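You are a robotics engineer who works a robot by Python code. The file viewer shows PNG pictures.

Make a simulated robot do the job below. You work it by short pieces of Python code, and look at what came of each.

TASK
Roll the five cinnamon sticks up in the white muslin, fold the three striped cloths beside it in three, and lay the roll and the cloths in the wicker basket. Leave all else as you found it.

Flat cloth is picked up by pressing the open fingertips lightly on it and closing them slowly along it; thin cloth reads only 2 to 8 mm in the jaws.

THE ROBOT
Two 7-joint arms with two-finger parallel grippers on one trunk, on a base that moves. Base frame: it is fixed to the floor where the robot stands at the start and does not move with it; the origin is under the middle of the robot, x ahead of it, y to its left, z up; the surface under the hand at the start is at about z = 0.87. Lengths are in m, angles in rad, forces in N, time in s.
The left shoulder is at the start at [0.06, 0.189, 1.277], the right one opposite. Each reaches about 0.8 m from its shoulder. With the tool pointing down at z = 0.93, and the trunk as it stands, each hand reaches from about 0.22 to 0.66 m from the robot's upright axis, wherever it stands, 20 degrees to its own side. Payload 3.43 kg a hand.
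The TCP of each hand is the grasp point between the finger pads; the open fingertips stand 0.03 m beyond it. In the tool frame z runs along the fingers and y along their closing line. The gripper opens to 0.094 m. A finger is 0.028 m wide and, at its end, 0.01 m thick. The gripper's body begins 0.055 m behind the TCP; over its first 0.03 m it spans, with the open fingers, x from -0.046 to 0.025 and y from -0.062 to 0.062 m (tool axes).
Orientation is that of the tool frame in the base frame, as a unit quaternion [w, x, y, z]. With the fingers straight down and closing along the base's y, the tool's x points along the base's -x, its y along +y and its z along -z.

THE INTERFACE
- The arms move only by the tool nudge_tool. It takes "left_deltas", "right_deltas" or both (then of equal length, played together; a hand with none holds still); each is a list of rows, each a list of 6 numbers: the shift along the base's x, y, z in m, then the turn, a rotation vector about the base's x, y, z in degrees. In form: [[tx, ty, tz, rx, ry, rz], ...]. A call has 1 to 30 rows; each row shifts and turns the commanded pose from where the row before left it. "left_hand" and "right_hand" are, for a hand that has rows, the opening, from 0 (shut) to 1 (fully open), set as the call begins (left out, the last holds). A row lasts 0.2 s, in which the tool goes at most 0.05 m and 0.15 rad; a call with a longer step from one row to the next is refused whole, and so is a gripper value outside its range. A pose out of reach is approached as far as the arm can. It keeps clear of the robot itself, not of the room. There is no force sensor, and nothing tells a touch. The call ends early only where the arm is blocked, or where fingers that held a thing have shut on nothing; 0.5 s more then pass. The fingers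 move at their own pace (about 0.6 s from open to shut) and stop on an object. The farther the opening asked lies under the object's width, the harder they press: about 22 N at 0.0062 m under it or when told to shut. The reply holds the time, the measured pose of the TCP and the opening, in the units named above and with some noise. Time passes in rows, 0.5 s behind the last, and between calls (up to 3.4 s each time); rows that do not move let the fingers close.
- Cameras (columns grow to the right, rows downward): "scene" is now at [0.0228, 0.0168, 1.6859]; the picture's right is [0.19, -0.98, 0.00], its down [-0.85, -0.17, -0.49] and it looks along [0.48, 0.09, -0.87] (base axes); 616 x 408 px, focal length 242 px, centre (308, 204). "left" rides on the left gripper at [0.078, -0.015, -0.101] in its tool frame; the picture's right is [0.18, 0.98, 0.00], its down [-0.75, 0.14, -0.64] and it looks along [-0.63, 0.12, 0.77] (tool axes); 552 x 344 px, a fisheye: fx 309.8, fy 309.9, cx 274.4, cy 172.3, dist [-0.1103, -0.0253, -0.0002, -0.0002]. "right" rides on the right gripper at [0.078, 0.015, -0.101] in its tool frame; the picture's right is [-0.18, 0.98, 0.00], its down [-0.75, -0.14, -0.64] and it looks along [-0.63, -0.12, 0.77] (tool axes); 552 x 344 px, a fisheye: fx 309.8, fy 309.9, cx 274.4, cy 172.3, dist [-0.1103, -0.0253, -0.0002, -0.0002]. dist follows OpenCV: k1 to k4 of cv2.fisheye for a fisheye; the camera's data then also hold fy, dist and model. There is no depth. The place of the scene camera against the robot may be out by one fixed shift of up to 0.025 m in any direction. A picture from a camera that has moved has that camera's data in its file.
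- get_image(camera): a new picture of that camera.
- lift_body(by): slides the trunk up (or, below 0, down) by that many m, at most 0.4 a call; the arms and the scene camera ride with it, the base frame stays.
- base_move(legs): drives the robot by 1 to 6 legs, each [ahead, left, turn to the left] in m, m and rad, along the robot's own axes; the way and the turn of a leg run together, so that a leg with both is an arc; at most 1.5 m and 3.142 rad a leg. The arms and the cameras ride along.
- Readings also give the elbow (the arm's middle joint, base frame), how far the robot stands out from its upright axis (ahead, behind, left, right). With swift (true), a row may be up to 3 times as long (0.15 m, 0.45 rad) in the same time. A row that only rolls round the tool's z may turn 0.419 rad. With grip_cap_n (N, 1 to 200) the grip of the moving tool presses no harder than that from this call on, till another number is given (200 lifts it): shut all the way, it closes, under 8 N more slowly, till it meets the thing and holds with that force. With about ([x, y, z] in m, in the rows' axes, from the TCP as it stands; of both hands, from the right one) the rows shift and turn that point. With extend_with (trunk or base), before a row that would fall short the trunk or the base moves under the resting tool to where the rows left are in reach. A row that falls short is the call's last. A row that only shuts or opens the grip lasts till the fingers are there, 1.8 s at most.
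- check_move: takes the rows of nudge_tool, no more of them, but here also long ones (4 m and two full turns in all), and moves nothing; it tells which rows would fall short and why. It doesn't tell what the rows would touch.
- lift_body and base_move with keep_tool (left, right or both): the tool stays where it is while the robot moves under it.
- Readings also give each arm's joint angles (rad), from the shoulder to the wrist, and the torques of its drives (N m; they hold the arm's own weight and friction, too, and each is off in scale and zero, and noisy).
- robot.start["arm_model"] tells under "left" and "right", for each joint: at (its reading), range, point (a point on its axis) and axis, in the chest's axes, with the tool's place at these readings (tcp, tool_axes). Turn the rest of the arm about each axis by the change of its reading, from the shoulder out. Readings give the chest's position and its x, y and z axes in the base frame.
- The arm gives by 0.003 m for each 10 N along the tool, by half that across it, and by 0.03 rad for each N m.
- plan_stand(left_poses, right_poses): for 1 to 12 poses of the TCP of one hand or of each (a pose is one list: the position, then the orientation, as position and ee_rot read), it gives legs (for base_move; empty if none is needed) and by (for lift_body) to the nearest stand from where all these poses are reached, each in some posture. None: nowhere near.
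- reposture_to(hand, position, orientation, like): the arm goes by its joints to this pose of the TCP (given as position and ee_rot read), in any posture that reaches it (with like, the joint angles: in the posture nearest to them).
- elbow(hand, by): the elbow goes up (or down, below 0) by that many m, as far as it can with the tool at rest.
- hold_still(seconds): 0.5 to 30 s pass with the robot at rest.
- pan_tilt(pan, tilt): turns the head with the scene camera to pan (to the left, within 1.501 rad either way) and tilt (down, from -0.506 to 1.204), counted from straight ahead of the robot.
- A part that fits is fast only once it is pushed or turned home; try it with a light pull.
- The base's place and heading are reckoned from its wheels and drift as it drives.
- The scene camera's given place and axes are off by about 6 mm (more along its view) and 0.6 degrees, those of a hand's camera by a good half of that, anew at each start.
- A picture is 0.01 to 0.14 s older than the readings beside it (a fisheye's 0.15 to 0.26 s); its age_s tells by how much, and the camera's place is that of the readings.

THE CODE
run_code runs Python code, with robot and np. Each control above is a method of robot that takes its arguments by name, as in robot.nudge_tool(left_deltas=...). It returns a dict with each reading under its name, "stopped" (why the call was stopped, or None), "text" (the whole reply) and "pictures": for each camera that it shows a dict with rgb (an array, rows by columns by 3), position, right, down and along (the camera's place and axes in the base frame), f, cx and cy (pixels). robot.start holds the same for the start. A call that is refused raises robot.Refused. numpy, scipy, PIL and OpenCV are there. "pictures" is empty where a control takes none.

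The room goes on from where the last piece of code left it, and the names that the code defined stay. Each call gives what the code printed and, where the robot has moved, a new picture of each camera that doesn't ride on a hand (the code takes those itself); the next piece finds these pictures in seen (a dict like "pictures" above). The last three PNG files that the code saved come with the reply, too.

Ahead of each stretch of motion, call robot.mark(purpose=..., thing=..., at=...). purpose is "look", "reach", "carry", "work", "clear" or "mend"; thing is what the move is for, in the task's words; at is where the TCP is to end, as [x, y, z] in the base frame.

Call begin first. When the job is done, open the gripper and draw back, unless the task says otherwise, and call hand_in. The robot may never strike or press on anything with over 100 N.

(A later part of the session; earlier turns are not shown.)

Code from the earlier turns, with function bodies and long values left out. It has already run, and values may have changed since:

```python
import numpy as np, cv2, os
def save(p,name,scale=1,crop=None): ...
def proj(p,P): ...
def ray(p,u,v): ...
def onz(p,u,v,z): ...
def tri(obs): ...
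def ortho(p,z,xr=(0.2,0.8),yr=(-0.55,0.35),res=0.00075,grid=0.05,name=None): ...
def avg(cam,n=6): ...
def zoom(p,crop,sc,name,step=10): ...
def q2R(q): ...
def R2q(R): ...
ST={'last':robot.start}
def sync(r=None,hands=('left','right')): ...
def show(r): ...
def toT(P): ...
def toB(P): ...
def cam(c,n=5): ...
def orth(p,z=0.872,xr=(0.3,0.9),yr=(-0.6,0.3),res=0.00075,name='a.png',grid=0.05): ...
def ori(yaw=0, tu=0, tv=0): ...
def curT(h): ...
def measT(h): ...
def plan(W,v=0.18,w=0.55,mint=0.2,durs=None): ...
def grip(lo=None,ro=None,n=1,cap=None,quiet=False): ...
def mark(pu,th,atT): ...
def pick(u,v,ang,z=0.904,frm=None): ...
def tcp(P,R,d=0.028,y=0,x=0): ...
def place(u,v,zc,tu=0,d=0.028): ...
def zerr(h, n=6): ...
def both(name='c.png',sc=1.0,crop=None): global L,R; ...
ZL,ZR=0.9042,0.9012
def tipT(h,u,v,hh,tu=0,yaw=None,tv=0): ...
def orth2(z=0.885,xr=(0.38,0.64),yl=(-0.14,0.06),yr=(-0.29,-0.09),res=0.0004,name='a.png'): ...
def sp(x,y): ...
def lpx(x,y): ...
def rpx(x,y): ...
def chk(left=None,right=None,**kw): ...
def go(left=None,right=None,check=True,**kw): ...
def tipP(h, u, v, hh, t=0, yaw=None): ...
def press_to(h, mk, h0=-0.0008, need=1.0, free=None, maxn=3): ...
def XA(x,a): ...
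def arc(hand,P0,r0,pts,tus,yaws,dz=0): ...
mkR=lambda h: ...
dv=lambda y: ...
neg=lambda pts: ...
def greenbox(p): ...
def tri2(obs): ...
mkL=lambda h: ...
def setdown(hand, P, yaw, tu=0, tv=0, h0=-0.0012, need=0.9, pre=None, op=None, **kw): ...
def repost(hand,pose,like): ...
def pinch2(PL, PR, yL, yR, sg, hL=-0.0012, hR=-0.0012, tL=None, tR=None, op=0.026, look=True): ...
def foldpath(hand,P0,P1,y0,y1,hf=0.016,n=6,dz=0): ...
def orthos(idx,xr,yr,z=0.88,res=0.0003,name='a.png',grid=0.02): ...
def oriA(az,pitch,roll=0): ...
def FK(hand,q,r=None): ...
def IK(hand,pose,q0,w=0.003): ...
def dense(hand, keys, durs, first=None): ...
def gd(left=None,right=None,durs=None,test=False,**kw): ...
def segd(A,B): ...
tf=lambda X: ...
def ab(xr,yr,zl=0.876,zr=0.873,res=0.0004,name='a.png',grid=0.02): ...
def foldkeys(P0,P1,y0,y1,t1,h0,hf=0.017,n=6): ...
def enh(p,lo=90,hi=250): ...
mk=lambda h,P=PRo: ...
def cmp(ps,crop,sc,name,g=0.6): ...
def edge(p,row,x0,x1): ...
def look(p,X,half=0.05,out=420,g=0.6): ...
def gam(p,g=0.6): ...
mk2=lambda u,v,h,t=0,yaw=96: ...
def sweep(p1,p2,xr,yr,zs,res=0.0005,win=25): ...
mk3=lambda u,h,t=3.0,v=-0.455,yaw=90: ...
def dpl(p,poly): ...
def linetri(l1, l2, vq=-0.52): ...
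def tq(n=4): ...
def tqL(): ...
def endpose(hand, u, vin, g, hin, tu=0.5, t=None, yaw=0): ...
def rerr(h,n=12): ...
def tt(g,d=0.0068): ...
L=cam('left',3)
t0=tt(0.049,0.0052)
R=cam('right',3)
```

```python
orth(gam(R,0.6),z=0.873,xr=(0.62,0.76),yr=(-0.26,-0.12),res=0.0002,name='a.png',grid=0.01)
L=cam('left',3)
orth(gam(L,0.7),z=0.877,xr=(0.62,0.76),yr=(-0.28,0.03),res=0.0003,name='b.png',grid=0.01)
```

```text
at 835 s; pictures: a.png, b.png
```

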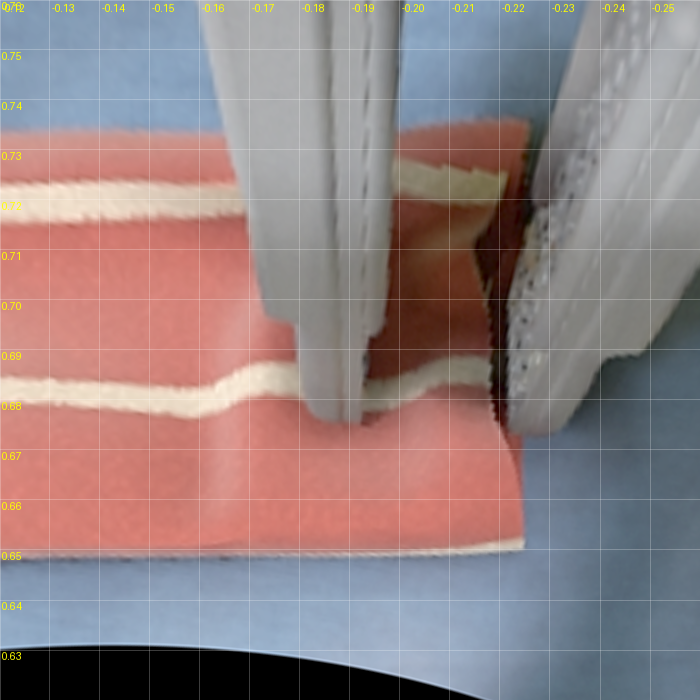

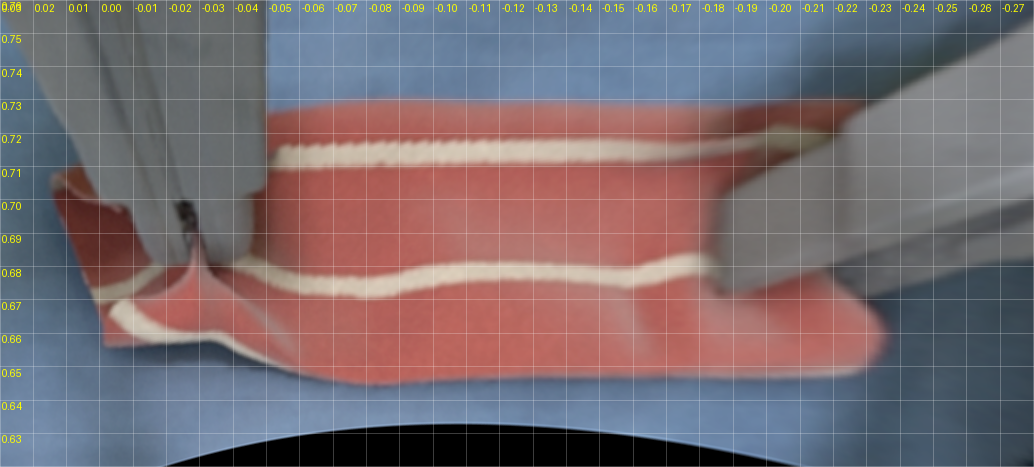

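```python
mark('mend','red striped cloth',(0.688,-0.205,ZR+0.002))
go(right=[endpose('right',0.688,-0.193,0.026,0.016,t=8)],durs=[0.4],quiet=True)
go(right=[endpose('right',0.689,-0.180,0.049,0.016,t=t0)],ro=0.047,cap=9,durs=[0.6])
R=cam('right',3)
orth(gam(R,0.7),z=0.873,xr=(0.62,0.76),yr=(-0.27,-0.13),res=0.0002,name='a.png',grid=0.01)
print(zerr('right',1),rerr('right',1))
```

```text
t 837.0 stopped None
left [0.6853 0.0518 0.9349] err mm [ 0.1 -0.3 -1. ] deg [-0.1  0.   0. ] open 0.0025 q [-0.38  1.35  0.17  0.78  0.18  0.79  0.26] tau [-0.09, -16.92, -9.69, -5.93, 0.09, 0.05, 0.17]
right [ 0.7072 -0.1277  0.9147] err mm [-0.6  0.2 -0.1] deg [-0.3  0.2 -0.3] open 0.0468 q [ 0.1   1.26  0.25  0.95  0.14  0.69 -0.21] tau [0.47, -15.58, -10.6, -3.64, 0.13, -0.07, 0.1]
[1.3 0.9 1. ] (array([-0.19,  0.19, -0.25]), array([0., 0., 0.]))
at 837 s; pictures: scene, a.png
```

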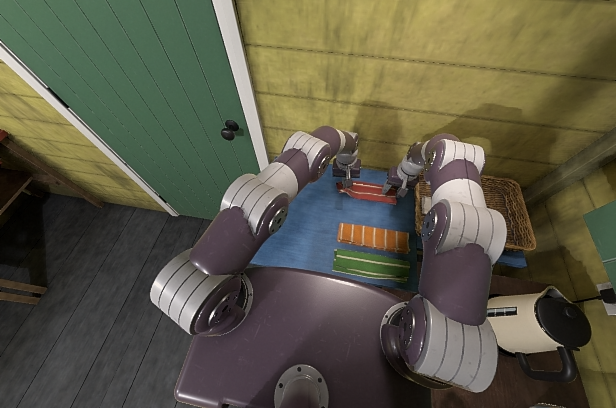

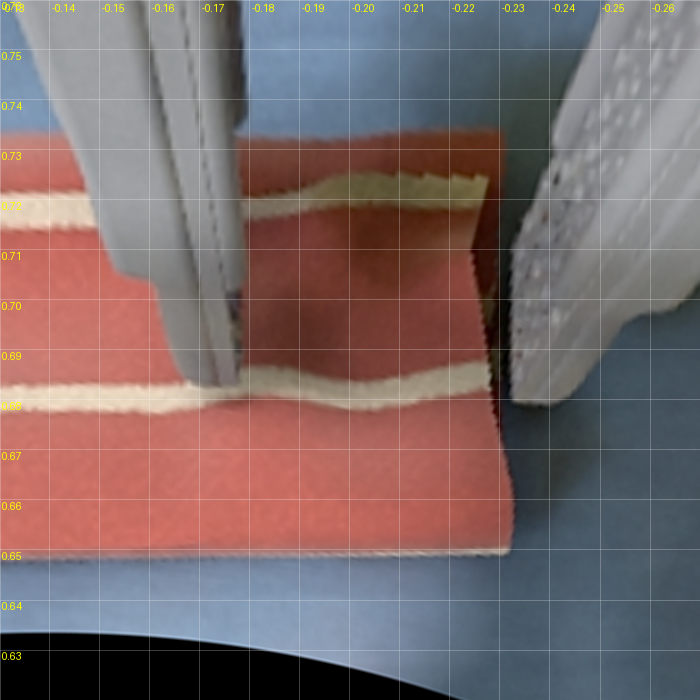

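```python
mark('reach','red striped cloth',(0.688,-0.206,ZR))
go(right=[endpose('right',0.688,-0.182,0.049,0.0010,t=t0)],durs=[0.6])
print(zerr('right',1),rerr('right',1))
R=cam('right',3)
zoom(gam(R,0.6),(150,20,390,200),4,'a.png',20)
```

```text
t 838.0 stopped None
left [0.6845 0.0522 0.9355] err mm [-0.7  0.1 -0.4] deg [-0.2  0.   0. ] open 0.0025 q [-0.38  1.35  0.17  0.77  0.18  0.79  0.26] tau [0.33, -16.95, -9.81, -6.4, 0.05, 0.12, 0.16]
right [ 0.7069 -0.1301  0.9023] err mm [-0.1 -0.1  2.5] deg [-0.2  0.1 -0.3] open 0.0466 q [ 0.1   1.3   0.25  0.92  0.14  0.69 -0.22] tau [0.24, -12.9, -10.16, -3.5, 0.02, -0.02, 0.15]
[1.8 1.1 3.4] (array([-0.25,  0.13, -0.24]), array([0., 0., 0.]))
at 838 s; pictures: scene, a.png
```

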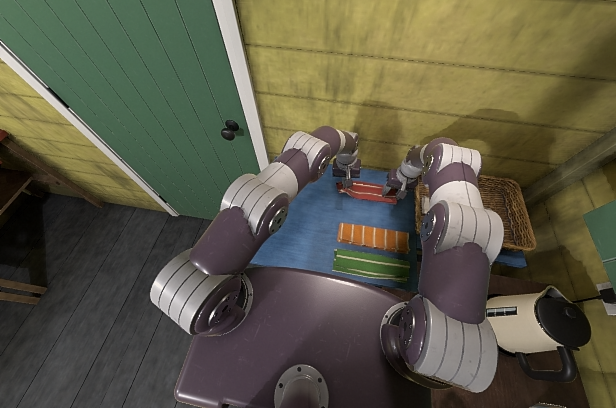

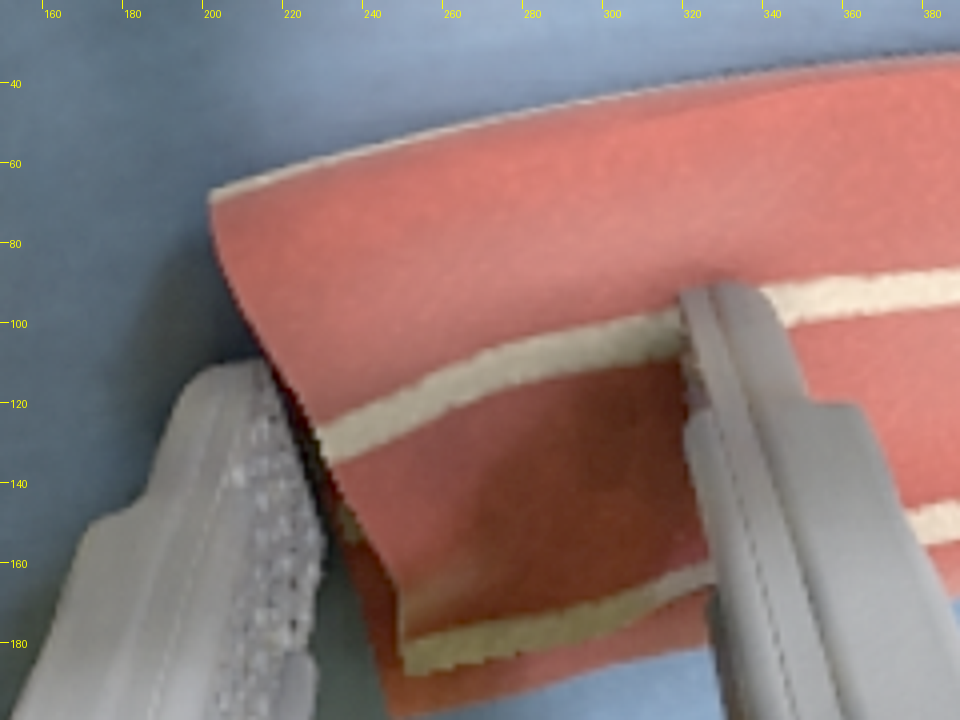

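```python
go(right=[endpose('right',0.688,-0.182,g,0.0016,t=tt(g,0.0043)) for g in (0.047,0.038,0.029)],ro=0.028,cap=7,durs=[0.2,0.6,0.6])
print(zerr('right',1),rerr('right',1))
R=cam('right',3)
zoom(gam(R,0.6),(150,20,390,200),4,'a.png',20)
orth(gam(R,0.7),z=0.873,xr=(0.62,0.76),yr=(-0.27,-0.13),res=0.0002,name='b.png',grid=0.01)
```

```text
t 839.6 stopped None
left [0.685  0.052  0.9352] err mm [-0.2 -0.1 -0.7] deg [-0.1  0.   0. ] open 0.0025 q [-0.38  1.35  0.17  0.78  0.18  0.79  0.26] tau [0.05, -17.21, -9.5, -6.07, 0.06, 0.07, 0.15]
right [ 0.7053 -0.1217  0.9019] err mm [-0.7 -0.8  1.1] deg [-0.1  0.2 -0.1] open 0.0265 q [ 0.1   1.29  0.25  0.92  0.19  0.69 -0.25] tau [0.1, -14.46, -11.29, -3.95, 0.19, 0.06, 0.12]
[ 1.4 -0.   2.1] (array([-0.08,  0.19, -0.16]), array([0., 0., 0.]))
at 840 s; pictures: scene, a.png, b.png
```

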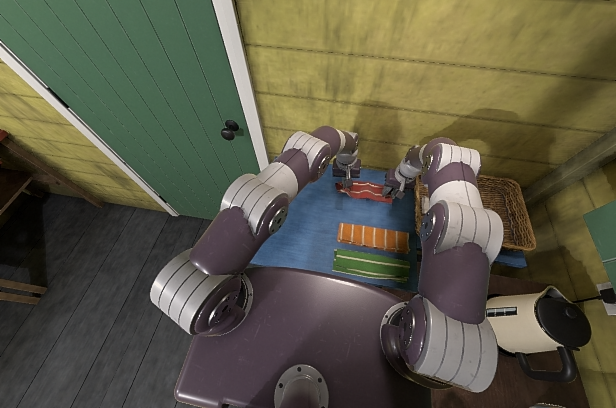

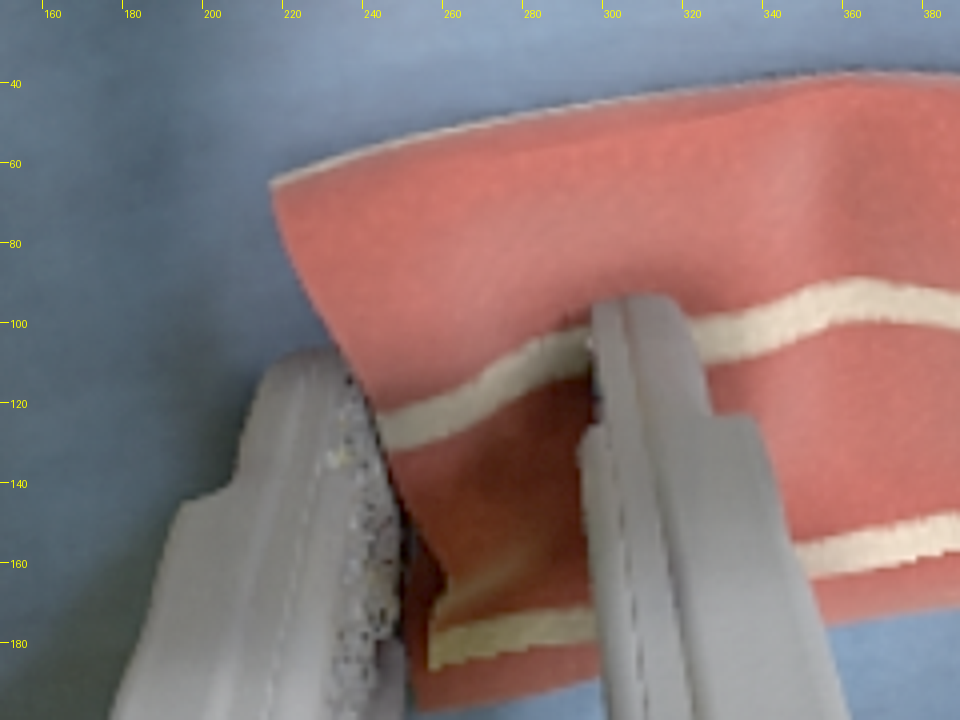

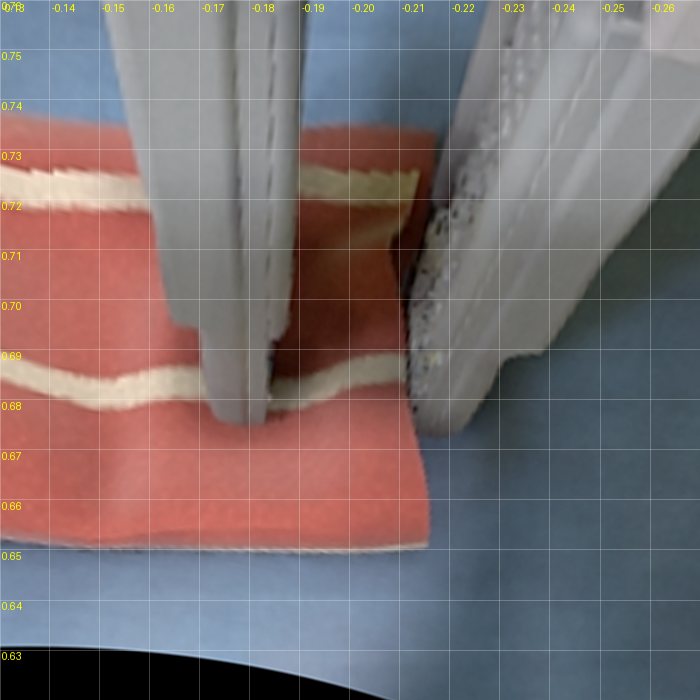

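```python
mark('mend','red striped cloth',(0.688,-0.190,ZR+0.002))
t0=tt(0.049,0.0028)
go(right=[endpose('right',0.688,-0.183,0.0285,0.016,t=6)],durs=[0.4],quiet=True)
go(left=[tipT('left',0.687,-0.014,0.032,0.5,0,-8)],right=[endpose('right',0.689,-0.168,0.049,0.017,t=t0)],ro=0.047,cap=9,durs=[0.6])
R=cam('right',3)
orth(gam(R,0.7),z=0.873,xr=(0.62,0.76),yr=(-0.26,-0.12),res=0.0002,name='a.png',grid=0.01)
print(zerr('right',1),rerr('right',1))
```

```text
t 841.9 stopped None
left [0.6833 0.0677 0.9348] err mm [-0.1 -0.3 -1.1] deg [-0.2  0.   0. ] open 0.0025 q [-0.35  1.31  0.2   0.82  0.19  0.76  0.22] tau [-0.11, -16.74, -9.47, -6.34, -0.02, 0.1, 0.2]
right [ 0.7054 -0.1146  0.917 ] err mm [-0.9  0.2  0.1] deg [-0.1  0.1 -0.2] open 0.0475 q [ 0.06  1.24  0.26  0.97  0.08  0.67 -0.13] tau [0.34, -15.29, -11.07, -3.49, -0.02, -0.07, 0.13]
[0.9 0.4 1.3] (array([ 0.02,  0.16, -0.16]), array([0., 0., 0.]))
at 842 s; pictures: scene, a.png
```

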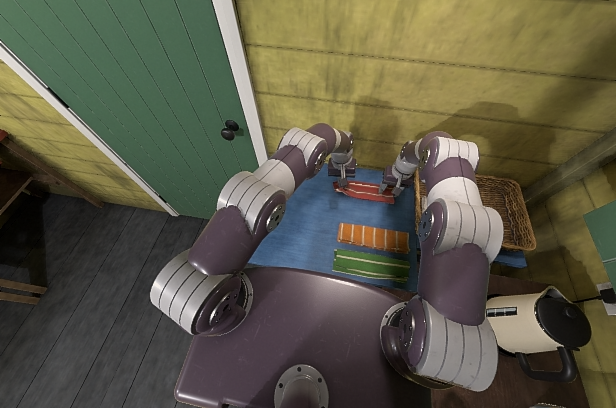

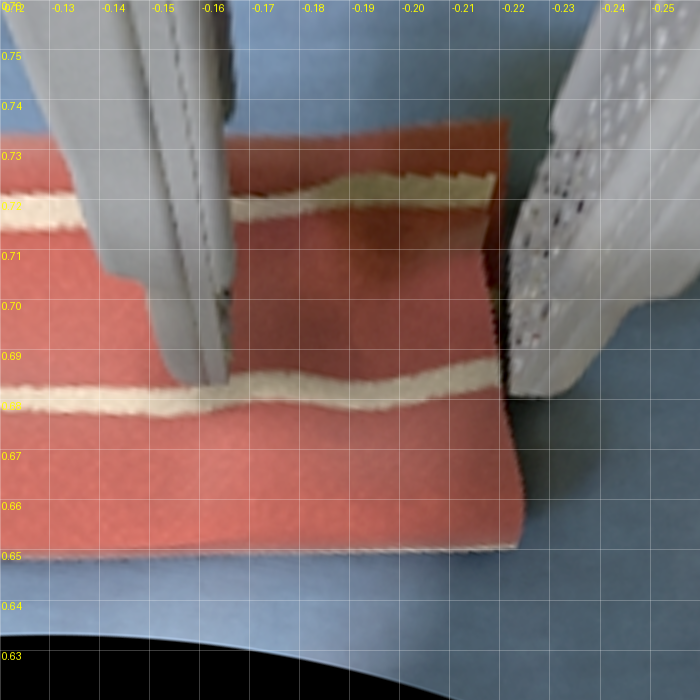

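```python
mark('reach','red striped cloth',(0.688,-0.196,ZR))
go(right=[endpose('right',0.688,-0.172,0.049,0.013,t=t0),endpose('right',0.688,-0.172,0.049,0.0003,t=t0)],durs=[0.2,0.6])
print(zerr('right',1),rerr('right',1))
R=cam('right',3)
zoom(gam(R,0.6),(150,20,390,200),4,'a.png',20)
```

```text
t 843.0 stopped None
left [0.6832 0.0676 0.9351] err mm [-0.2 -0.4 -0.8] deg [-0.2  0.   0. ] open 0.0025 q [-0.35  1.31  0.2   0.81  0.19  0.77  0.23] tau [0.15, -16.35, -9.54, -6.3, 0.03, 0.08, 0.17]
right [ 0.705  -0.1189  0.9016] err mm [-0.7 -0.   1.4] deg [-0.1  0.2 -0.2] open 0.0473 q [ 0.06  1.29  0.26  0.93  0.08  0.67 -0.13] tau [-0.03, -13.71, -10.82, -3.66, 0.01, -0.12, 0.16]
[1.3 0.3 2.4] (array([ 0.  ,  0.2 , -0.15]), array([0., 0., 0.]))
at 843 s; pictures: scene, a.png
```

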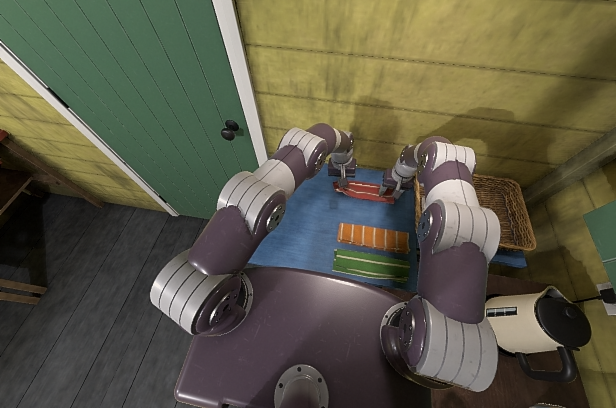

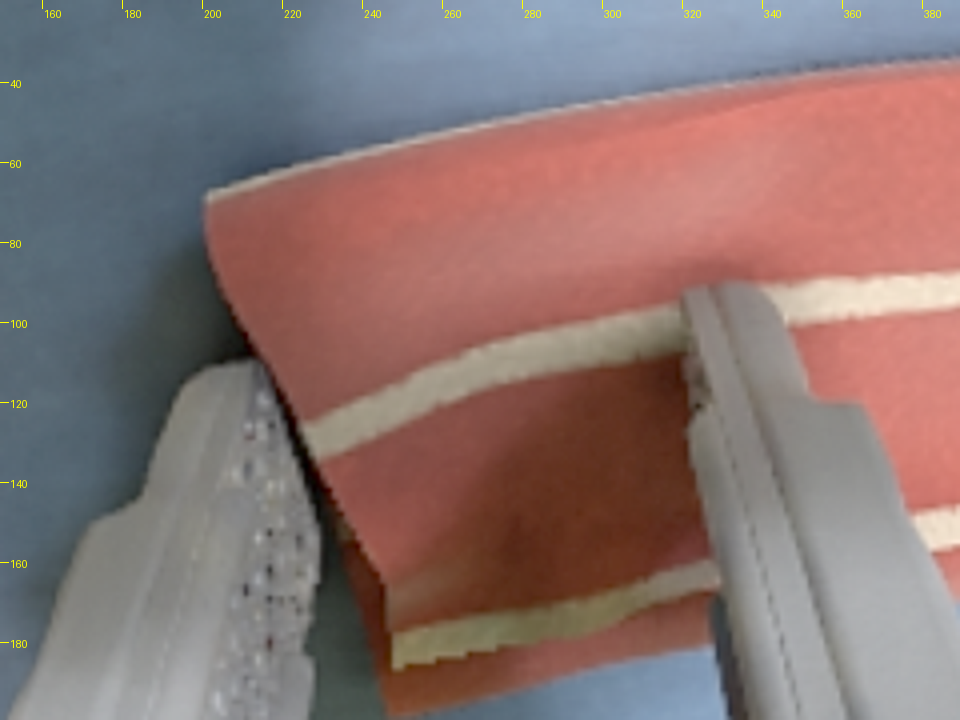

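```python
go(right=[endpose('right',0.688,-0.172,0.049,-0.0012,t=0.8)],durs=[0.4])
print(zerr('right',1),rerr('right',1))
zr=ST['last']['right_position'][2]-ZR; print('centre',zr,'outer',zr-0.031*np.sin(np.radians(0.8)),'inner',zr+0.0245*np.sin(np.radians(0.8)))
R=cam('right',3)
zoom(gam(R,0.6),(150,20,390,200),4,'a.png',20)
```

```text
t 844.6 stopped None
left [0.6832 0.0678 0.935 ] err mm [-0.2 -0.2 -0.9] deg [-0.2  0.   0. ] open 0.0025 q [-0.35  1.31  0.2   0.81  0.19  0.77  0.23] tau [0.15, -16.51, -9.51, -6.09, 0.08, 0.07, 0.14]
right [ 0.7044 -0.1177  0.9004] err mm [-1.2  0.1  0.7] deg [ 0.1  0.  -0.2] open 0.047 q [ 0.05  1.28  0.26  0.94  0.03  0.65 -0.08] tau [0.74, -13.98, -9.74, -3.38, -0.03, 0.13, 0.08]
[0.5 0.2 1.8] (array([ 0.09,  0.05, -0.16]), array([0., 0., 0.]))
centre -0.0008000000000000229 outer -0.0012328275905135262 inner -0.00045792658169096373
at 845 s; pictures: scene, a.png
```

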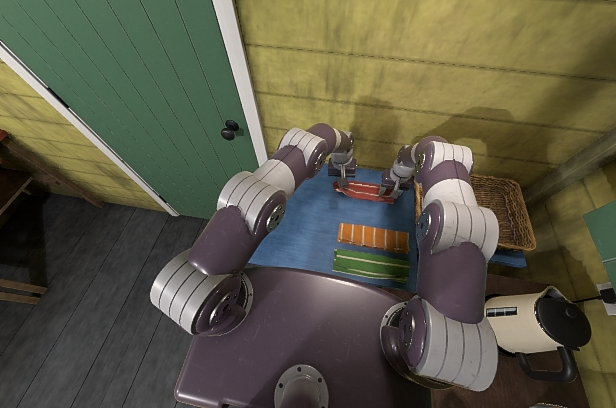

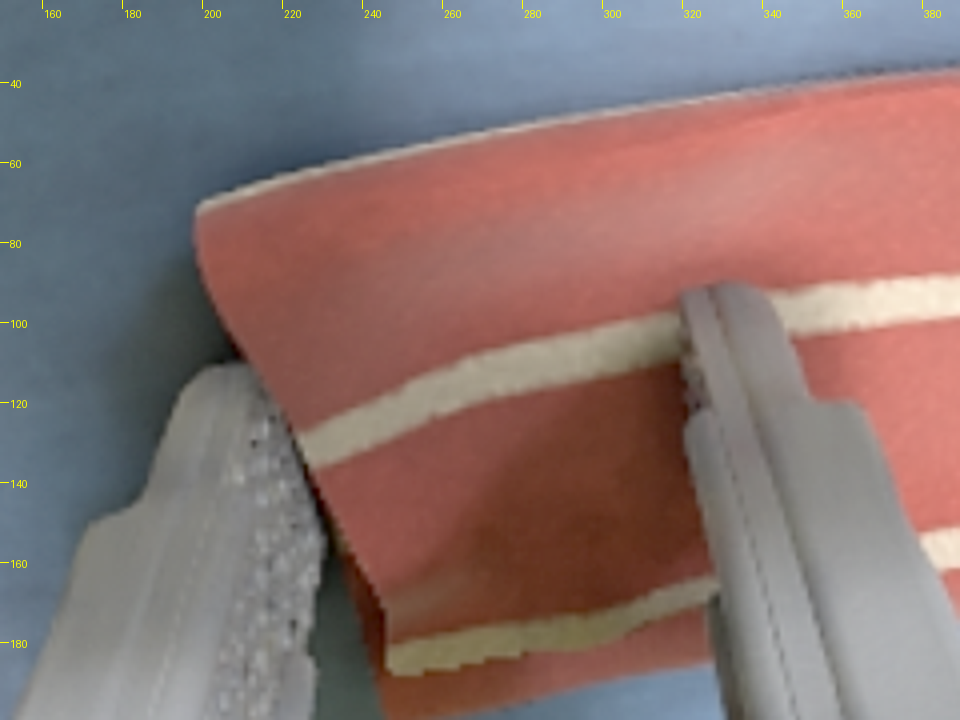

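```python
go(right=[endpose('right',0.688,-0.172,g,-0.0024,t=0.3) for g in (0.047,0.038,0.029)],ro=0.028,cap=7,durs=[0.2,0.6,0.6])
print(zerr('right',1),rerr('right',1))
print('centre',ST['last']['right_position'][2]-ZR)
R=cam('right',3)
zoom(gam(R,0.6),(150,20,390,200),4,'a.png',20)
orth(gam(R,0.7),z=0.873,xr=(0.62,0.76),yr=(-0.26,-0.12),res=0.0002,name='b.png',grid=0.01)
```

```text
t 846.2 stopped None
left [0.6831 0.0676 0.935 ] err mm [-0.3 -0.4 -0.9] deg [-0.2  0.   0. ] open 0.0025 q [-0.35  1.32  0.2   0.81  0.19  0.77  0.23] tau [-0.1, -17.33, -9.15, -5.75, 0.09, 0.02, 0.18]
right [ 0.7038 -0.1089  0.9008] err mm [-0.6 -1.3  2.1] deg [ 0.2  0.  -0.2] open 0.0265 q [ 0.03  1.28  0.26  0.94  0.02  0.65 -0.04] tau [-0.31, -12.29, -9.12, -2.82, 0.13, 0.06, 0.08]
[ 1.1 -1.2  3. ] (array([ 0.27,  0.04, -0.19]), array([0., 0., 0.]))
centre -0.00039999999999995595
at 846 s; pictures: scene, a.png, b.png
```

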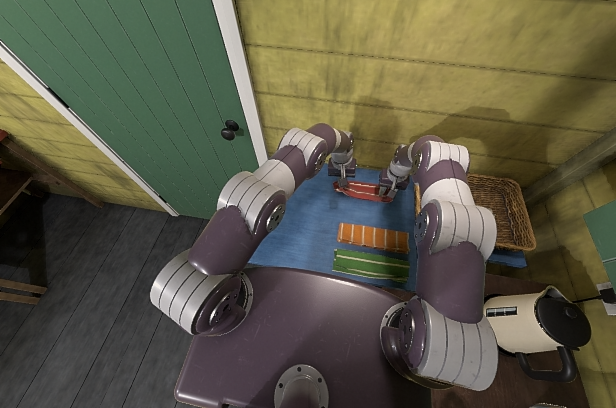

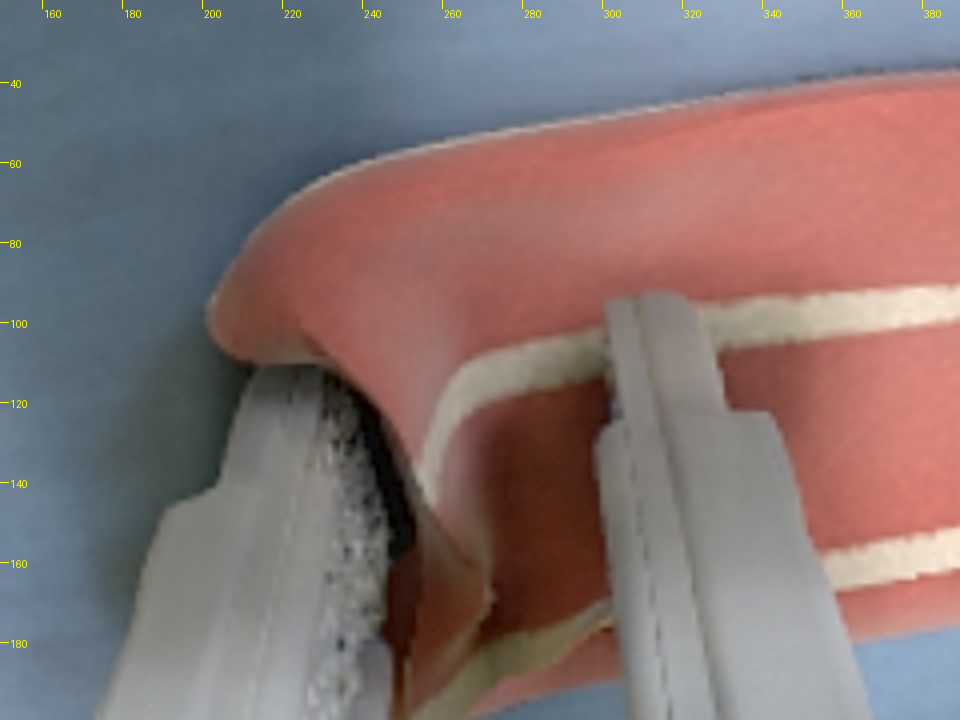

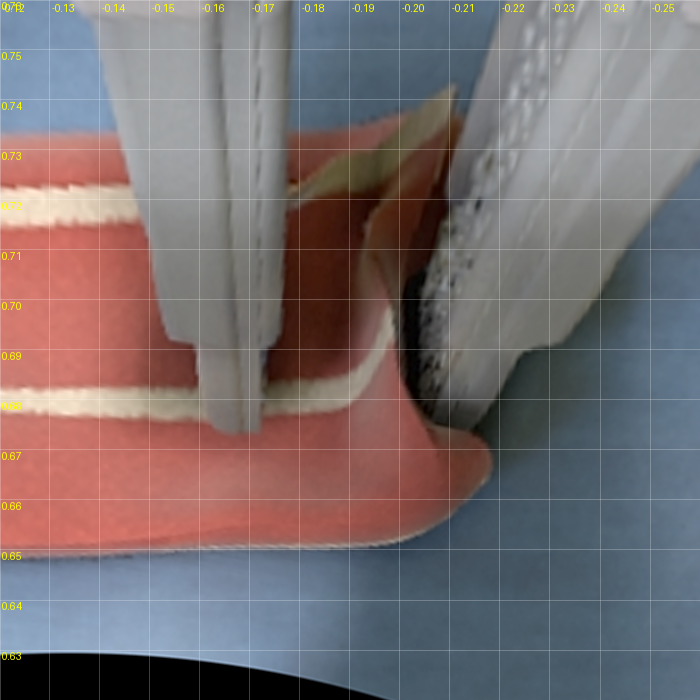

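```python
go(right=[endpose('right',0.688,-0.172,g,hh,t=0.3) for g,hh in ((0.026,-0.0020),(0.015,-0.0018),(0.006,-0.0012))],ro=0.0,cap=9,durs=[0.2,0.4,0.4])
print(zerr('right',1),rerr('right',1))
R=cam('right',3);L=cam('left',3)
zoom(gam(R,0.6),(150,20,390,200),4,'a.png',20)
zoom(gam(L,0.7),(0,0,400,220),3,'b.png',20)
```

```text
t 847.6 stopped None
left [0.6832 0.0676 0.935 ] err mm [-0.2 -0.4 -0.9] deg [-0.2  0.   0. ] open 0.0025 q [-0.35  1.31  0.2   0.81  0.19  0.77  0.23] tau [0.12, -16.98, -9.33, -5.78, 0.09, 0.02, 0.16]
right [ 0.7024 -0.097   0.9011] err mm [-0.7 -0.8  1.1] deg [-0.1  0.1 -0.1] open 0.0061 q [ 0.    1.28  0.26  0.94  0.    0.65 -0.01] tau [-0.48, -13.46, -10.23, -3.96, 0.1, 0.1, 0.11]
[ 0.9 -0.3  2.1] (array([-0.1 ,  0.1 , -0.13]), array([0., 0., 0.]))
at 848 s; pictures: scene, a.png, b.png
```

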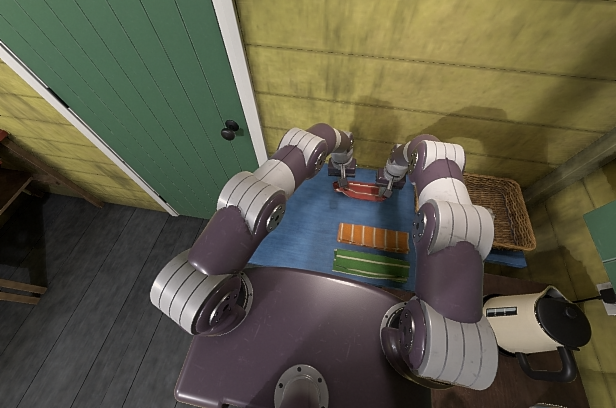

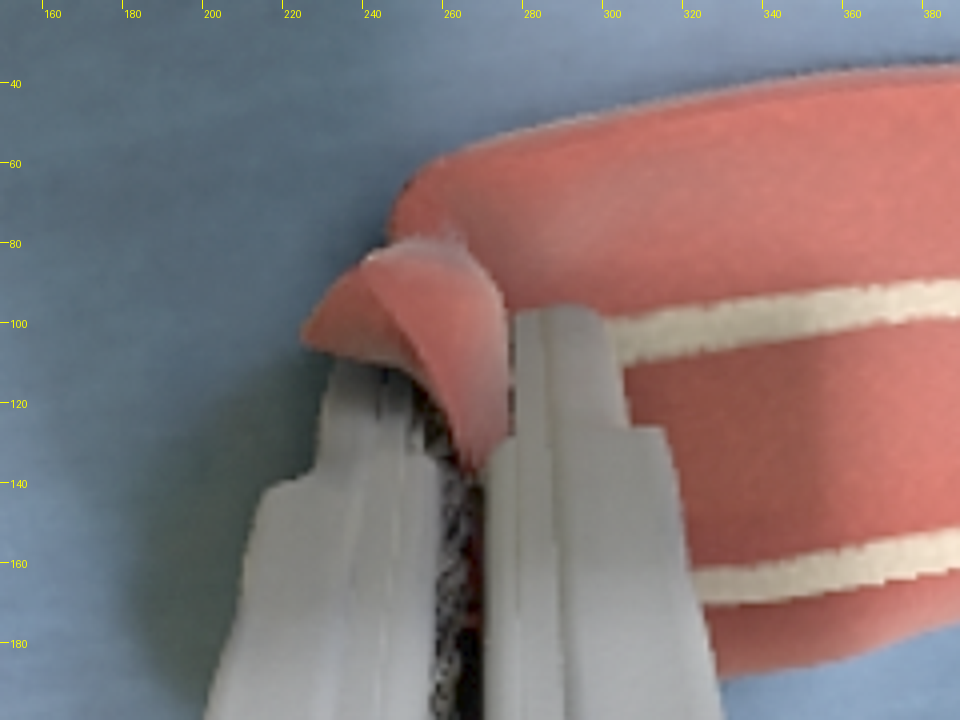

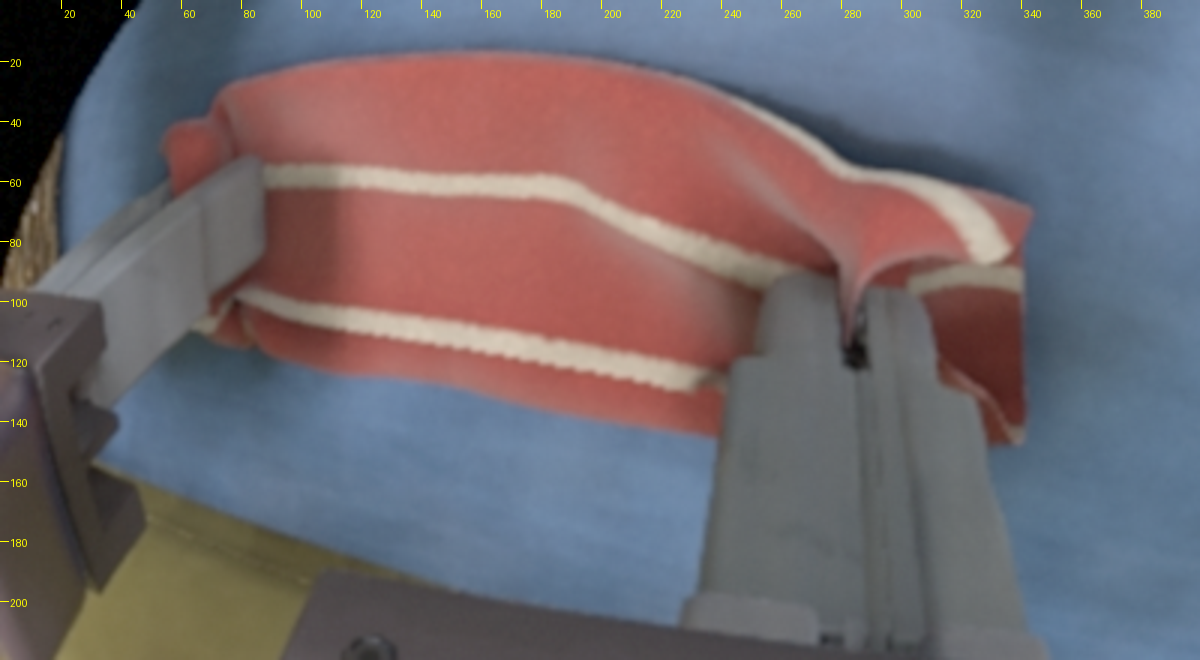

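```python
def body_pts(pose,hand,op=0.01):
    p,Rr=pose
    pts=[]
    for x in np.linspace(-0.046,0.025,8):
        for y in np.linspace(-0.06,0.06,13):
            pts.append([x,y,-0.055])
    for z in np.linspace(-0.085,-0.055,4):
        for x in np.linspace(-0.046,0.025,8):
            pts+= [[x,-0.06,z],[x,0.06,z]]
    for z in np.linspace(-0.055,0.03,18):
        th=0.011 if z>0.003 else 0.018
        for x in (-0.015,0,0.015):
            for s in (-1,1): pts.append([x,s*(op/2+th),z])
    s=-1 if hand=='left' else 1
    for dx in (-0.015,0.015):
        for dy in (-0.015,0.015): pts.append([0.078+dx,s*0.015+dy,-0.101+0.012])
    for w in np.linspace(0,1,6): pts.append([0.025+w*0.05,s*0.015,-0.085-0.0*w])
    return np.array(p)+Rr.apply(np.array(pts))
def rim_gap(pose,hand,op=0.01):
    P=body_pts(pose,hand,op); h=P[:,2]-((ZL if hand=='left' else ZR)-0.03)
    u0,u1,v0,v1=0.519,0.786,-0.649,-0.291
    du=np.maximum(u0-P[:,0],P[:,0]-u1); dv=np.maximum(v0-P[:,1],P[:,1]-v1)
    d=np.where((du>0)&(dv>0),np.hypot(du,dv),np.maximum(du,dv))
    hh=np.maximum(h-0.069,0)
    return float(np.min(np.hypot(d,hh))-0.007)
D=0.158
KL=[(0.687,-0.014,0.032,3,0),(0.68,-0.024,0.085,7,0),(0.645,-0.11,0.125,14,0),(0.595,-0.27,0.128,25,0),(0.571,-0.352,0.118,30,0)]
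KR=[(0.688,-0.175,-0.001,0,0),(0.681,-0.024-D,0.080,0,0),(0.646,-0.11-D,0.125,0,0),(0.595,-0.27-D,0.122,0,0),(0.569,-0.352-D,0.105,0,0)]
DU=[0.8,0.8,1.0,0.8]
print(gd(KL,KR,DU,test=True))
for hnd,K in (('left',KL),('right',KR)):
    print(hnd,[round(rim_gap(p,hnd)*1000) for p in dense(hnd,K,DU)])
for v in (-0.36,-0.37,-0.38):
  for t in (29,31,33):
    print(v,t,[(hh,round(rim_gap(tipP('left',0.569,v,hh,t,0),'left',0.025)*1000)) for hh in (0.03,0.04,0.05)],chk([tipP('left',*k[:4],k[4]) for k in KL[1:]]+[tipP('left',0.569,v,0.042,t,0)],[tipP('right',*k[:4],k[4]) for k in KR[1:]]+[tipP('right',0.569,v-D,0.014,0,0)],durs=DU+[0.8]))
```

```text
True
left [227, 227, 228, 227, 224, 214, 191, 167, 140, 110, 82, 61, 53, 42, 40, 46, 47]
right [55, 68, 84, 87, 80, 66, 55, 49, 50, 53, 74, 81, 74, 66, 57, 48, 43]
-0.36 29 [(0.03, 5), (0.04, 12), (0.05, 17)] True
-0.36 31 [(0.03, 3), (0.04, 11), (0.05, 15)] True
-0.36 33 [(0.03, 0), (0.04, 8), (0.05, 13)] True
CHECK (21 rows): left hand would fall short: row 20, 21 (row 20: the arm is stretched; short by 0.004 m and 0.0 rad; the last pose is in reach with the trunk moved by -0.05 m; with extend_with the robot looks for a place from which the rows are in reach)
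-0.37 29 [(0.03, 1), (0.04, 10), (0.05, 18)] False
CHECK (21 rows): left hand would fall short: row 21 (row 21: the arm is stretched; short by 0.006 m and 0.0 rad; no clear posture reaches the last pose from here; it does with the base 0.0 m ahead and -0.1 to the left; with extend_with the robot looks for a place from which the rows are in reach)
-0.37 31 [(0.03, -2), (0.04, 8), (0.05, 16)] False
-0.37 33 [(0.03, -4), (0.04, 5), (0.05, 14)] True
CHECK (21 rows): left hand would fall short: row 20, 21 (row 20: the arm is stretched; short by 0.019 m and 0.0 rad; no clear posture reaches the last pose from here; it does with the base 0.0 m ahead and -0.1 to the left; with extend_with the robot looks for a place from which the rows are in reach)
-0.38 29 [(0.03, -2), (0.04, 7), (0.05, 17)] False
CHECK (21 rows): left hand would fall short: row 20, 21 (row 20: the arm is stretched; short by 0.01 m and 0.0 rad; the last pose is in reach with the trunk moved by -0.05 m; with extend_with the robot looks for a place from which the rows are in reach)
-0.38 31 [(0.03, -6), (0.04, 4), (0.05, 14)] False
CHECK (21 rows): left hand would fall short: row 21 (row 21: the arm is stretched; short by 0.009 m and 0.0 rad; the last pose is in reach with the trunk moved by -0.3 m; with extend_with the robot looks for a place from which the rows are in reach)
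-0.38 33 [(0.03, -6), (0.04, 1), (0.05, 11)] False
at 848 s; pictures: scene
```

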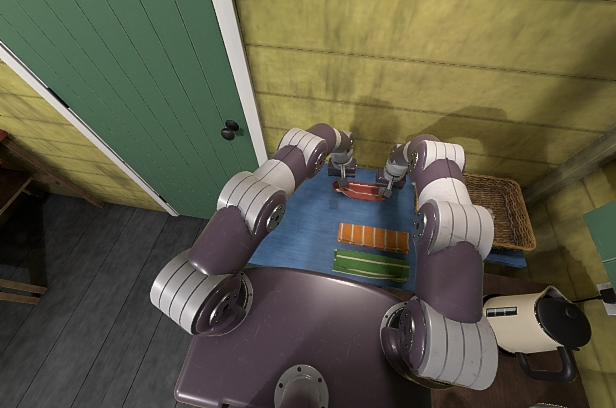

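```python
mark('carry','red striped cloth',(0.569,-0.518,ZR+0.014))
gd([(0.687,-0.014,0.032,3,0),(0.683,-0.017,0.06,5,0),(0.67,-0.04,0.10,9,0)],[(0.688,-0.175,-0.001,0,0),(0.684,-0.017-D,0.048,0,0),(0.671,-0.04-D,0.10,0,0)],[0.6,0.6],cap=9)
R=cam('right',3);L=cam('left',3);S=cam('scene',3)
zoom(gam(R,0.7),(152,0,552,220),3,'a.png',20)
zoom(gam(L,0.7),(0,0,400,220),3,'b.png',20)
zoom(S,(315,145,435,225),9,'c.png',10)
```

```text
t 849.3 stopped None
left [0.6661 0.0378 1.0029] err mm [ 0.3  0.1 -0.9] deg [-0.  -0.1 -0.1] open 0.0025 q [-0.46  1.    0.3   1.08 -0.    0.6   0.47] tau [0.24, -15.81, -9.49, -6.08, 0.03, -0.02, 0.13]
right [ 0.688  -0.1216  1.0007] err mm [-1.1 -0.8 -0.5] deg [-0.1 -0.  -0.1] open 0.0034 q [ 0.04  0.94  0.31  1.19 -0.    0.69 -0.05] tau [0.15, -14.69, -11.35, -4.0, 0.01, 0.03, 0.11]
at 849 s; pictures: scene, a.png, b.png, c.png
```

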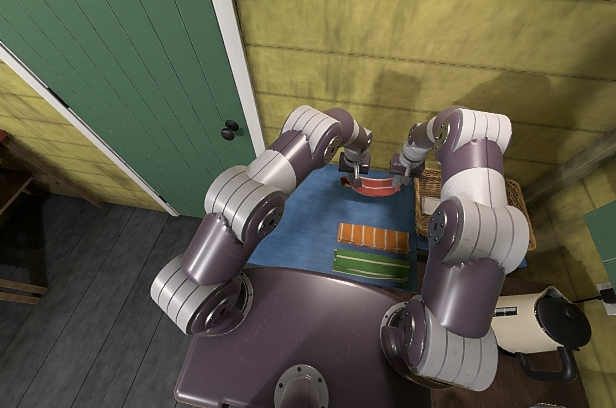

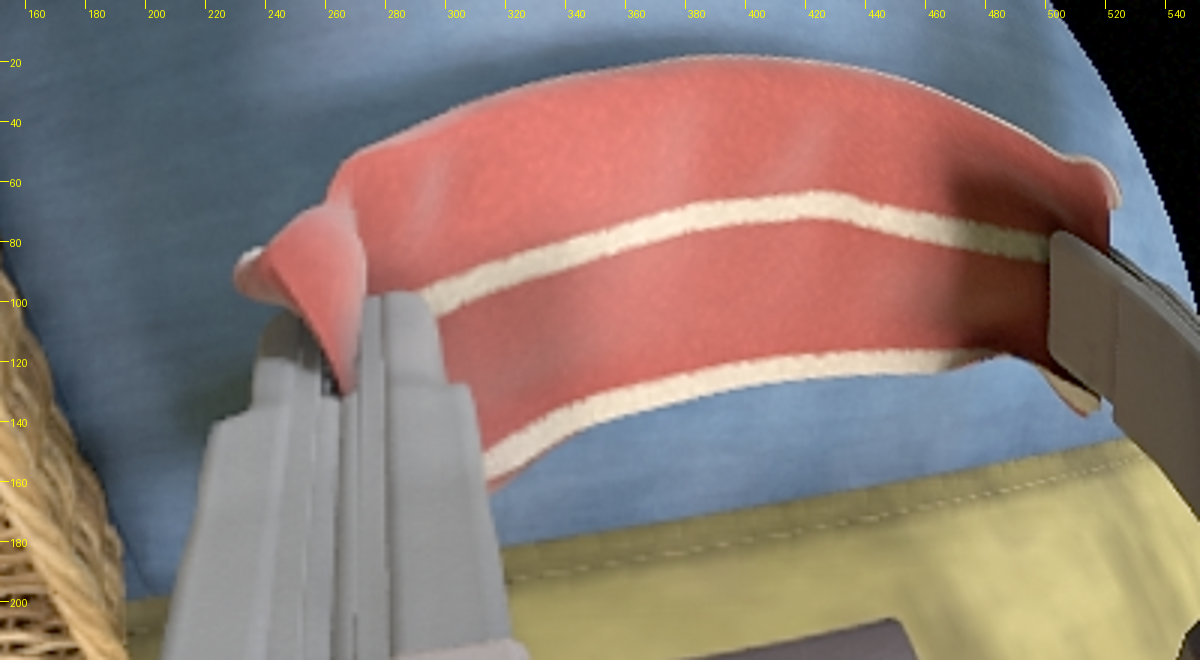

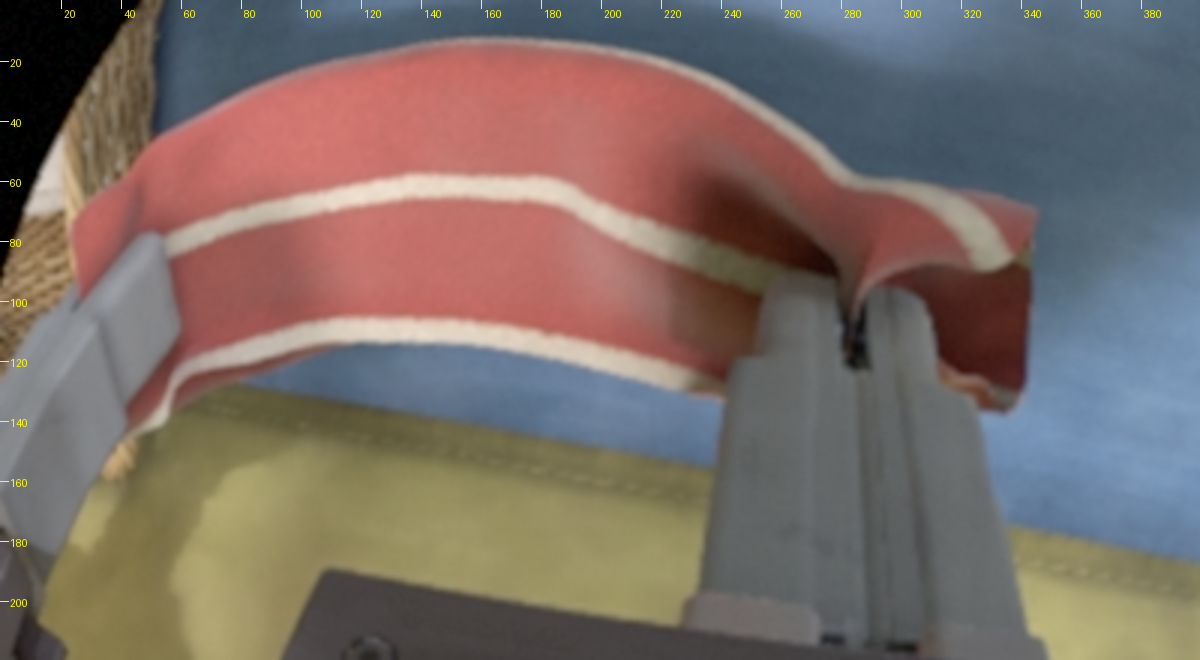

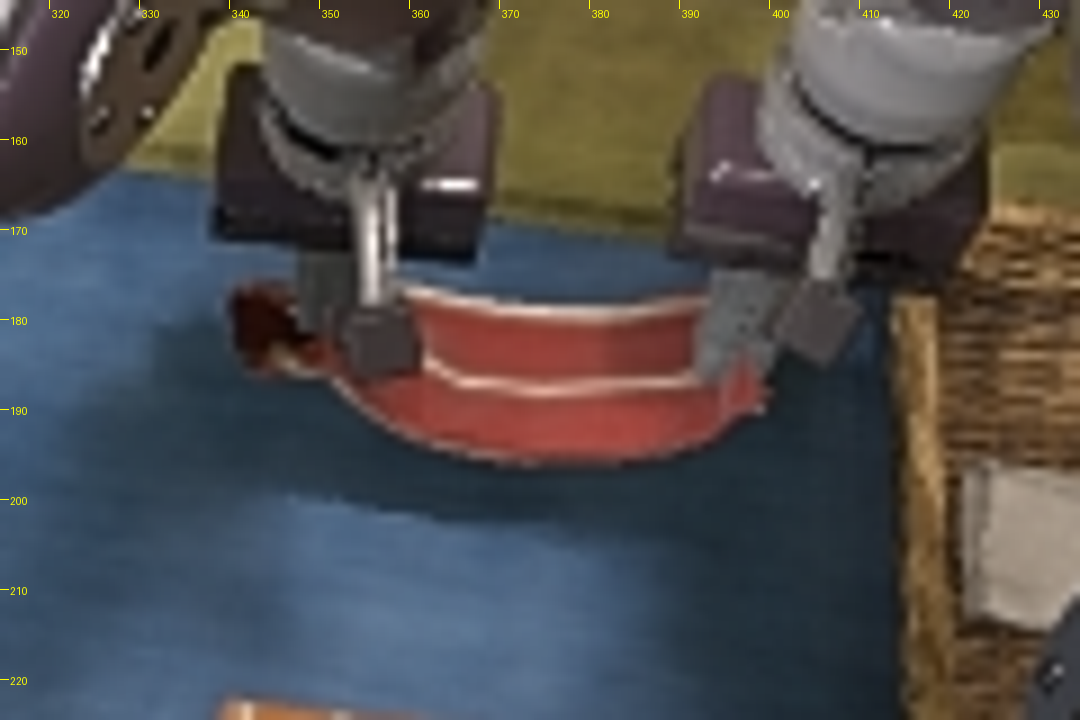

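```python
print(tri([(R,428,66),(L,187,62)]))
print(tri([(R,428,66),(L,187,62),(S,363.5,186.5)]))
print(tri([(R,400,19),(L,160,13),(S,374,195.7)]))
print(onz(L,345,70,0.95),onz(L,335,137,0.95))
print(tri([(L,345,70),(S,341.5,185.5)]),tri([(L,338,135),(S,340.5,177)]))
```

```text
(array([ 0.66223749, -0.09768993,  0.93609699]), array([0.0003, 0.0003]))
(array([ 0.66309873, -0.09629026,  0.9352056 ]), array([0.0011, 0.0016, 0.0025]))
(array([ 0.62779765, -0.12285614,  0.94091843]), array([0.0042, 0.0072, 0.0106]))
[ 0.64150247 -0.00919943  0.95      ] [ 6.87392838e-01 -9.26484370e-04  9.50000000e-01]
(array([ 0.63700805, -0.01157761,  0.95942464]), array([0., 0.])) (array([ 0.67373982, -0.00369822,  0.9623549 ]), array([0.0016, 0.0016]))
at 849 s; pictures: none, as the robot has not moved
```

```python
D=0.168
KL=[(0.67,-0.04,0.10,9,0),(0.645,-0.105,0.138,14,0),(0.595,-0.27,0.142,25,0),(0.570,-0.360,0.125,30,0)]
KR=[(0.671,-0.198,0.10,0,0),(0.646,-0.105-D,0.138,0,0),(0.595,-0.27-D,0.135,0,0),(0.569,-0.360-D+0.002,0.100,0,0)]
gd(KL,KR,[0.8,1.0,0.8],cap=9)
R=cam('right',3);L=cam('left',3);S=cam('scene',3)
zoom(gam(R,0.8),(0,0,552,260),2,'a.png',20)
zoom(gam(L,0.8),(0,0,552,260),2,'b.png',20)
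zoom(S,(395,150,555,280),7,'c.png',10)
```

```text
t 852.5 stopped None
left [ 0.5972 -0.2824  1.0245] err mm [-0.1 -0.6 -0.7] deg [0.1 0.1 0.1] open 0.0025 q [-0.96  1.33  0.11  0.65 -0.    0.52  0.97] tau [0.27, -18.12, -10.21, -7.02, 0.05, -0.62, 0.16]
right [ 0.6238 -0.4597  1.0014] err mm [-1.1 -1.5  0.2] deg [ 0.   0.  -0.1] open 0.0034 q [ 0.73  1.08  0.23  1.   -0.    0.83 -0.74] tau [0.22, -15.33, -12.12, -4.39, 0.07, 0.04, 0.14]
at 853 s; pictures: scene, a.png, b.png, c.png
```

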